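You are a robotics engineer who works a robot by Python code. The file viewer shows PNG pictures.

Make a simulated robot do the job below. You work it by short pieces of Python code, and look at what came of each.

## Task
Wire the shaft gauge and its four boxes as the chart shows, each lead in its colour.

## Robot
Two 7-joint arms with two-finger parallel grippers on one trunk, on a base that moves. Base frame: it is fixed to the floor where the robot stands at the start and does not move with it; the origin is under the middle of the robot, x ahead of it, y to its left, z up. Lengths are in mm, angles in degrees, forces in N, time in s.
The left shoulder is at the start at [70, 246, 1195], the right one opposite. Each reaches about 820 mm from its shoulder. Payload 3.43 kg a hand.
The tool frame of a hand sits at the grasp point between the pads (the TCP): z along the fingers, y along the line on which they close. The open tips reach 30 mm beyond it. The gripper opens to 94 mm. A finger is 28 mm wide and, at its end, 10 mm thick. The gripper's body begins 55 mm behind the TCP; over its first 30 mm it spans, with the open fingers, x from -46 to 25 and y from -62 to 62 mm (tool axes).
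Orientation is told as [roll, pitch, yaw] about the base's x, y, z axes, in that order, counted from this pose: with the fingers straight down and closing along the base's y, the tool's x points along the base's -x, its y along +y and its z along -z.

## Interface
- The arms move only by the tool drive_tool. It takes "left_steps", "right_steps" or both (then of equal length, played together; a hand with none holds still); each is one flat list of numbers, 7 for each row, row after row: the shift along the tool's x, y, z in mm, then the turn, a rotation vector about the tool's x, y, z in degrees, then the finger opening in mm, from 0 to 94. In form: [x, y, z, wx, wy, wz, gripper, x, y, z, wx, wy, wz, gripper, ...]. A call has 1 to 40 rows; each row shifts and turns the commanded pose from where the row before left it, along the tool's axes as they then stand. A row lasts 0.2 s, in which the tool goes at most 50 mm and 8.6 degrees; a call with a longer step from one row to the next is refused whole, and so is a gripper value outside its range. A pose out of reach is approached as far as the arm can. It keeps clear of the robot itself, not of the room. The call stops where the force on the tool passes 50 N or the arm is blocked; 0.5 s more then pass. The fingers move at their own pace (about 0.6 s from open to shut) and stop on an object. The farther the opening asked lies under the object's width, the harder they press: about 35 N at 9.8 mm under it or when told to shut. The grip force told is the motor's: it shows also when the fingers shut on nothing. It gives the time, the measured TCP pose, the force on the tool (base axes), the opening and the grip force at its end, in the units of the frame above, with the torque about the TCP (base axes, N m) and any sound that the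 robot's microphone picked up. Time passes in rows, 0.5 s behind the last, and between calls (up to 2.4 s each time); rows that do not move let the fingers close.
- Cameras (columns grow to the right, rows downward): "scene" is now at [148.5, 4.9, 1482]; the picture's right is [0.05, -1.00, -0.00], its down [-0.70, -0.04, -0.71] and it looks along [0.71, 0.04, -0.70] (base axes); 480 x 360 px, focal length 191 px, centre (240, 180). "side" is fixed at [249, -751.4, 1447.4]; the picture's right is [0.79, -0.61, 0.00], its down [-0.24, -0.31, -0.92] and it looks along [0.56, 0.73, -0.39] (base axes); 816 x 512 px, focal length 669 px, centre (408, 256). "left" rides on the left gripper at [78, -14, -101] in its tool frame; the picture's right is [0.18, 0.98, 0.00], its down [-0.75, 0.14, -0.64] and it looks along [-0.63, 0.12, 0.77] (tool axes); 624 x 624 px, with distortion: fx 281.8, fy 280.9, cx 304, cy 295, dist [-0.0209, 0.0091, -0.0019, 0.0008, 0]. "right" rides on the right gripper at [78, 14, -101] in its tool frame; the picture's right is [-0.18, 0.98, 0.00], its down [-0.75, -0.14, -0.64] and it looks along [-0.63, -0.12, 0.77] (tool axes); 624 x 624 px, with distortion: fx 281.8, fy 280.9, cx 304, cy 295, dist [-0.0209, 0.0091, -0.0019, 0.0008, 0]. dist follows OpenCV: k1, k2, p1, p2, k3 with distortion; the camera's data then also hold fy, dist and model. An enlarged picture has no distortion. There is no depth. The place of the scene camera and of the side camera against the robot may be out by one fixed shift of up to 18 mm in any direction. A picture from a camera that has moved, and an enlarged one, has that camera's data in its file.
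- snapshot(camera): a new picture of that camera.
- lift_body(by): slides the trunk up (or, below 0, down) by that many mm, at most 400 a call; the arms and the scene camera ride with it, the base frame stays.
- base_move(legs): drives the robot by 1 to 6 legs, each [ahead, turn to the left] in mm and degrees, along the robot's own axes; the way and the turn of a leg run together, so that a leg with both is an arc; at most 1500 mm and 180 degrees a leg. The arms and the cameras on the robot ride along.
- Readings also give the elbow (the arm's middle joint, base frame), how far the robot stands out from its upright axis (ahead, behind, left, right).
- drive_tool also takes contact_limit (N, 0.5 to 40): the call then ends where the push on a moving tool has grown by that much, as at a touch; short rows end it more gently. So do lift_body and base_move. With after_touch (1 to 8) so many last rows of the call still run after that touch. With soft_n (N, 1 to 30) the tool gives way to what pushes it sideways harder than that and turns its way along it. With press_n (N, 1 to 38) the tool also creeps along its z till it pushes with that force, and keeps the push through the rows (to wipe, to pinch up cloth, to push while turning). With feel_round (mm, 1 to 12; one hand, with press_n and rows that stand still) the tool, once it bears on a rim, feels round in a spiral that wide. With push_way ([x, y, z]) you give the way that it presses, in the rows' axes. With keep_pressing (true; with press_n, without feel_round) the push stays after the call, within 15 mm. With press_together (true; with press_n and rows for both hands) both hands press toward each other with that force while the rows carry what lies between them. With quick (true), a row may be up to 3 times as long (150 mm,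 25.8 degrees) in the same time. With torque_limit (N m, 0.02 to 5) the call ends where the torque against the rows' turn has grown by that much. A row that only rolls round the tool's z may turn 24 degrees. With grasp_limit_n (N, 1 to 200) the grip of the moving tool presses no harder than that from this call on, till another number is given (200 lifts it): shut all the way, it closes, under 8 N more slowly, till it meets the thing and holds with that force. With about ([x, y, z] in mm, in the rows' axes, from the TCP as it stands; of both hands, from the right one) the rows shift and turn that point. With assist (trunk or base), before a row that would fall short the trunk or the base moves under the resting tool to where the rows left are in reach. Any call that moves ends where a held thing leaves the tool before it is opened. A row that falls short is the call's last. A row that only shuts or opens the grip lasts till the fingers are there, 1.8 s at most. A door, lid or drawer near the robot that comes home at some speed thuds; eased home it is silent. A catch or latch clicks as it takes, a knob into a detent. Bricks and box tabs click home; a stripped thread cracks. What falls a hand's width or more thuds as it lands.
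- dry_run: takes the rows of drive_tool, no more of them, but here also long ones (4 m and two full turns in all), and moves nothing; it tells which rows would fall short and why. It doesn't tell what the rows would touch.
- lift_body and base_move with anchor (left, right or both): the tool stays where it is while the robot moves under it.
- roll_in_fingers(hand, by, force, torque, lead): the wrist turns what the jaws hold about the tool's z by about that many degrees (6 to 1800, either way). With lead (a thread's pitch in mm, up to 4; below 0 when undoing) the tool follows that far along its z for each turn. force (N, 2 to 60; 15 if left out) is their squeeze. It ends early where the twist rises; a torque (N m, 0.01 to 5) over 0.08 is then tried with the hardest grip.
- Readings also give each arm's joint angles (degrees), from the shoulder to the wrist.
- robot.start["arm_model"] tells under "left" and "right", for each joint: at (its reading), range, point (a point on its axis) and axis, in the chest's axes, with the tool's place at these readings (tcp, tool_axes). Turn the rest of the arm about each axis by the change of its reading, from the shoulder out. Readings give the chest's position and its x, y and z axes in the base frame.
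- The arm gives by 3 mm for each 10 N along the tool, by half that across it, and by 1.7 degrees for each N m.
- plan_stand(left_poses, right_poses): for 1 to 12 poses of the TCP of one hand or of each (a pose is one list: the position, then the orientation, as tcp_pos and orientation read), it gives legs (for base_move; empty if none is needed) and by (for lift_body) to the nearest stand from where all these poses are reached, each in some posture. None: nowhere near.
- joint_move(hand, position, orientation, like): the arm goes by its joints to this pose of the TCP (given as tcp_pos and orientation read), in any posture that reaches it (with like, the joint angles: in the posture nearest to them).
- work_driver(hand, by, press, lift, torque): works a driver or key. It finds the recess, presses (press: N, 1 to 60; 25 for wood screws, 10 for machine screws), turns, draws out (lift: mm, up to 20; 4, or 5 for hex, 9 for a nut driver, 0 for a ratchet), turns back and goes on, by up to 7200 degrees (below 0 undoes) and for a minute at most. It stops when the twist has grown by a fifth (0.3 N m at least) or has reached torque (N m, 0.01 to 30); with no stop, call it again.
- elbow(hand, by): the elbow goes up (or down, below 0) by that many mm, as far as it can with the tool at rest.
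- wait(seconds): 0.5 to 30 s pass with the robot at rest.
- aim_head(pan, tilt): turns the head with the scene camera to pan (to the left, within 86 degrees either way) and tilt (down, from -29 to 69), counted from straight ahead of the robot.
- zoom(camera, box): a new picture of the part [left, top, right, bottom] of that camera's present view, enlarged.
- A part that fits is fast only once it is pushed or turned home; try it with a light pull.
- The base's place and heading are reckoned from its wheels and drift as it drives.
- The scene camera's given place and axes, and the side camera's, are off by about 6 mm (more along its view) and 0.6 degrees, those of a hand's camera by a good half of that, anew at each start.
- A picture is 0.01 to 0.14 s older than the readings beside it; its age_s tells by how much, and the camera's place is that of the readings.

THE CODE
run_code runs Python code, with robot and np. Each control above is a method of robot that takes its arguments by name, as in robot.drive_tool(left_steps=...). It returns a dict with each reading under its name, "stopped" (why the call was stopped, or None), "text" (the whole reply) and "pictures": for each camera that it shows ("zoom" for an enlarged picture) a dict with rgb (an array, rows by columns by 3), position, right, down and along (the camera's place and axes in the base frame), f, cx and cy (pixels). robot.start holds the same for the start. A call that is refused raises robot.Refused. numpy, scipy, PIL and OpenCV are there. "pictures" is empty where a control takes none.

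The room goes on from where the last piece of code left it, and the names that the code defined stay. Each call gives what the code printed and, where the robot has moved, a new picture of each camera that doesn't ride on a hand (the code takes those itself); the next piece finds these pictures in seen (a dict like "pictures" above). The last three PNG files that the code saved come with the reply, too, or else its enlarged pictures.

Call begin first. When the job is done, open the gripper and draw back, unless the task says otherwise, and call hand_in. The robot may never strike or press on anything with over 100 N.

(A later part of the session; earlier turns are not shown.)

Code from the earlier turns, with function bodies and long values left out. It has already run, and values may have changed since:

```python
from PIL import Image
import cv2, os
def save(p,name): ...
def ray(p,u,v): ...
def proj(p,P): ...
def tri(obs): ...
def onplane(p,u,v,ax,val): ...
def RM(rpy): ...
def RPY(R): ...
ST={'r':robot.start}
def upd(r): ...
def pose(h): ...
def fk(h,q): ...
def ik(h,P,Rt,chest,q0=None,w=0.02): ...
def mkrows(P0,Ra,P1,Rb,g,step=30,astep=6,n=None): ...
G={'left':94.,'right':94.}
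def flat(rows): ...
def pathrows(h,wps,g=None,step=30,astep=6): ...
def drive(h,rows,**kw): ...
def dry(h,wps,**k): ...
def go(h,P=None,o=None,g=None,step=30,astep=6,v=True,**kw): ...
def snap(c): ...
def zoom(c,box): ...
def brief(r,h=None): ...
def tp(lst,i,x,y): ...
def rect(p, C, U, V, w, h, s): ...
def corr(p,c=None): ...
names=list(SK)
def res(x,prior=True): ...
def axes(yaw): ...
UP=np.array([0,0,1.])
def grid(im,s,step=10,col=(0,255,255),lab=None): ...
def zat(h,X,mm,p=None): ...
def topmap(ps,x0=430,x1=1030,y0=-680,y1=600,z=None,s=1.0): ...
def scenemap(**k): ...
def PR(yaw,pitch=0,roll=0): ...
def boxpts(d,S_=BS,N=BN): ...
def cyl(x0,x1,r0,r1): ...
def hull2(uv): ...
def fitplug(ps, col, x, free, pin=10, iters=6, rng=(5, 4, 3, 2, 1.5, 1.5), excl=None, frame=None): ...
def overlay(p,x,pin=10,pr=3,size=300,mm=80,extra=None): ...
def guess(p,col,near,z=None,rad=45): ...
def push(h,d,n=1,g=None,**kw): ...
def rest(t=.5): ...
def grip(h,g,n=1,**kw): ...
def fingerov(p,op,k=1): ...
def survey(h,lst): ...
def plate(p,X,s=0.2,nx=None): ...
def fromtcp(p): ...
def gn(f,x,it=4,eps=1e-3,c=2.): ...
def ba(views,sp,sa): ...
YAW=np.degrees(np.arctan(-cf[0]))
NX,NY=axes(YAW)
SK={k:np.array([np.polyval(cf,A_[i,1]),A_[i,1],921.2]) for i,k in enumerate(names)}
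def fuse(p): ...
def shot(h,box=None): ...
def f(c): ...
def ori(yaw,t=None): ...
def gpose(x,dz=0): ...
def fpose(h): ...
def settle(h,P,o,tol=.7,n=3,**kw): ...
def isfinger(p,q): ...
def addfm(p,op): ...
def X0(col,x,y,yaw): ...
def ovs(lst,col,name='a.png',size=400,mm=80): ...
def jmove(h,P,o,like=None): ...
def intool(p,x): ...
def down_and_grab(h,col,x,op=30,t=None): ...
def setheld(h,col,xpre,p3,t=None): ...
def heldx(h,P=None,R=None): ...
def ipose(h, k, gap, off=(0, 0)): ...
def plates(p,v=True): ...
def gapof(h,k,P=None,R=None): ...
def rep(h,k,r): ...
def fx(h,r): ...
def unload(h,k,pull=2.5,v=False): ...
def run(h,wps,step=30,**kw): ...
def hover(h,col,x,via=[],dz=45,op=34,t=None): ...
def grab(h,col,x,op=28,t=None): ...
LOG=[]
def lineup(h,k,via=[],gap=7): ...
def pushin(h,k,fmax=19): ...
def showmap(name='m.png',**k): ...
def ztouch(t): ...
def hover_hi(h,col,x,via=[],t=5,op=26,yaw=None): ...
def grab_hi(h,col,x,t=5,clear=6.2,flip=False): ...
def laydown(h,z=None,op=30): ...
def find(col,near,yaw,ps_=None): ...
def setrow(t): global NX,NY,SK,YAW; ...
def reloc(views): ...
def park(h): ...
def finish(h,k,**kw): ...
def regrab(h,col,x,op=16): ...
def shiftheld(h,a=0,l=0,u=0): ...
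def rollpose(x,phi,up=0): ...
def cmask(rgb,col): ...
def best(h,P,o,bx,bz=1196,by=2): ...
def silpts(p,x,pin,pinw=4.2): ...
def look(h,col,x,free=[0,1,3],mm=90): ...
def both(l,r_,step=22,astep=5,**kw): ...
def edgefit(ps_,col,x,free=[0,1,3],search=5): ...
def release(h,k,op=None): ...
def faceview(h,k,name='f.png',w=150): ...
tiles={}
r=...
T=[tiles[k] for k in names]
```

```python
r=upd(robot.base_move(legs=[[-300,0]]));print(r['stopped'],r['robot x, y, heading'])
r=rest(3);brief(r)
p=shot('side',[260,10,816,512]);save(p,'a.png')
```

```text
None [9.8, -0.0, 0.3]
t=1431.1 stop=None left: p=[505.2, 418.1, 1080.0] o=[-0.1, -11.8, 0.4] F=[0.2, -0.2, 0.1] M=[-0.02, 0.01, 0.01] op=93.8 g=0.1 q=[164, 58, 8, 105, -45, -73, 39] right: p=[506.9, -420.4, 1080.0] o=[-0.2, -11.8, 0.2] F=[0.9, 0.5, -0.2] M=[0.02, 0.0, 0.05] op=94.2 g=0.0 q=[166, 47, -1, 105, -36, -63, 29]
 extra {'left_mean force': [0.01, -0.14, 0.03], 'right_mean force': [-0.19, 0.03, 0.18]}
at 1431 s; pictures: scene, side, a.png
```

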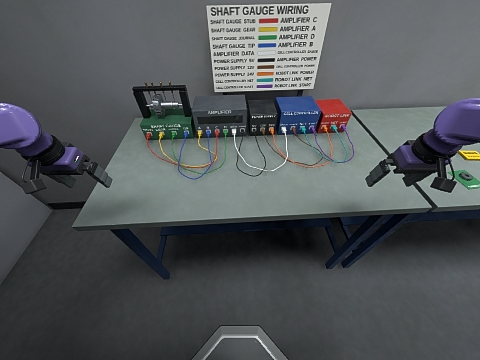

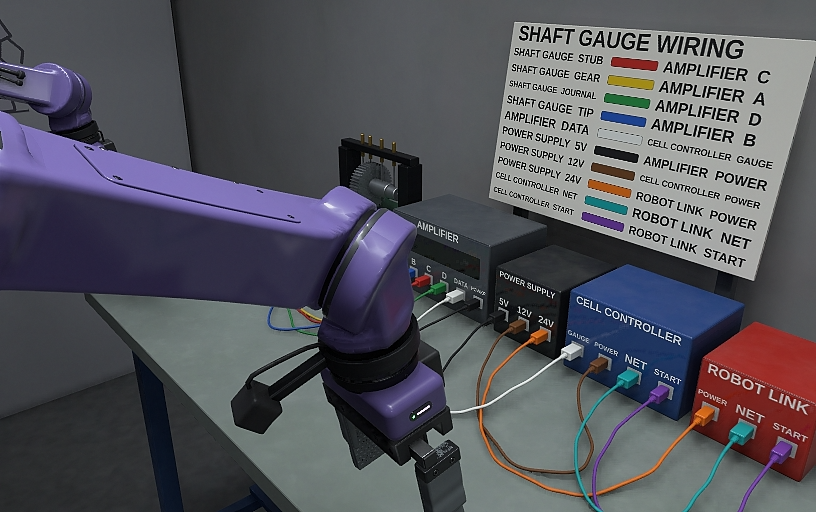

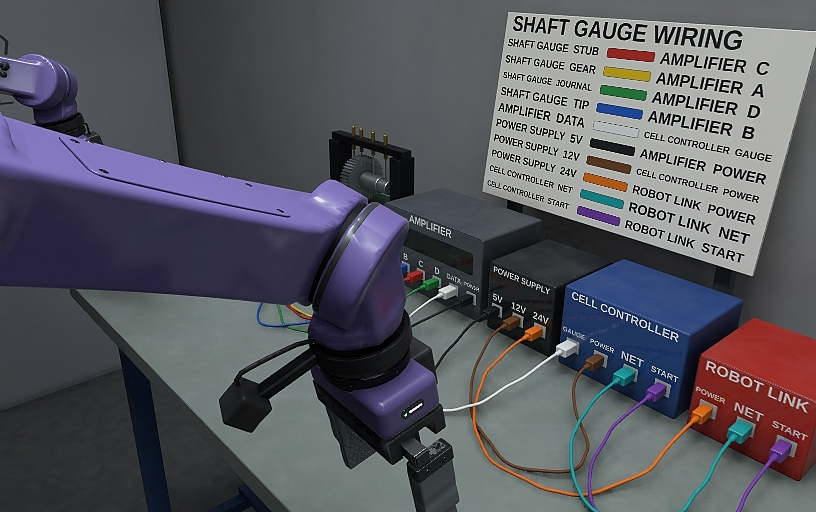

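Request:
hand_in()

```text
Handed in.
```

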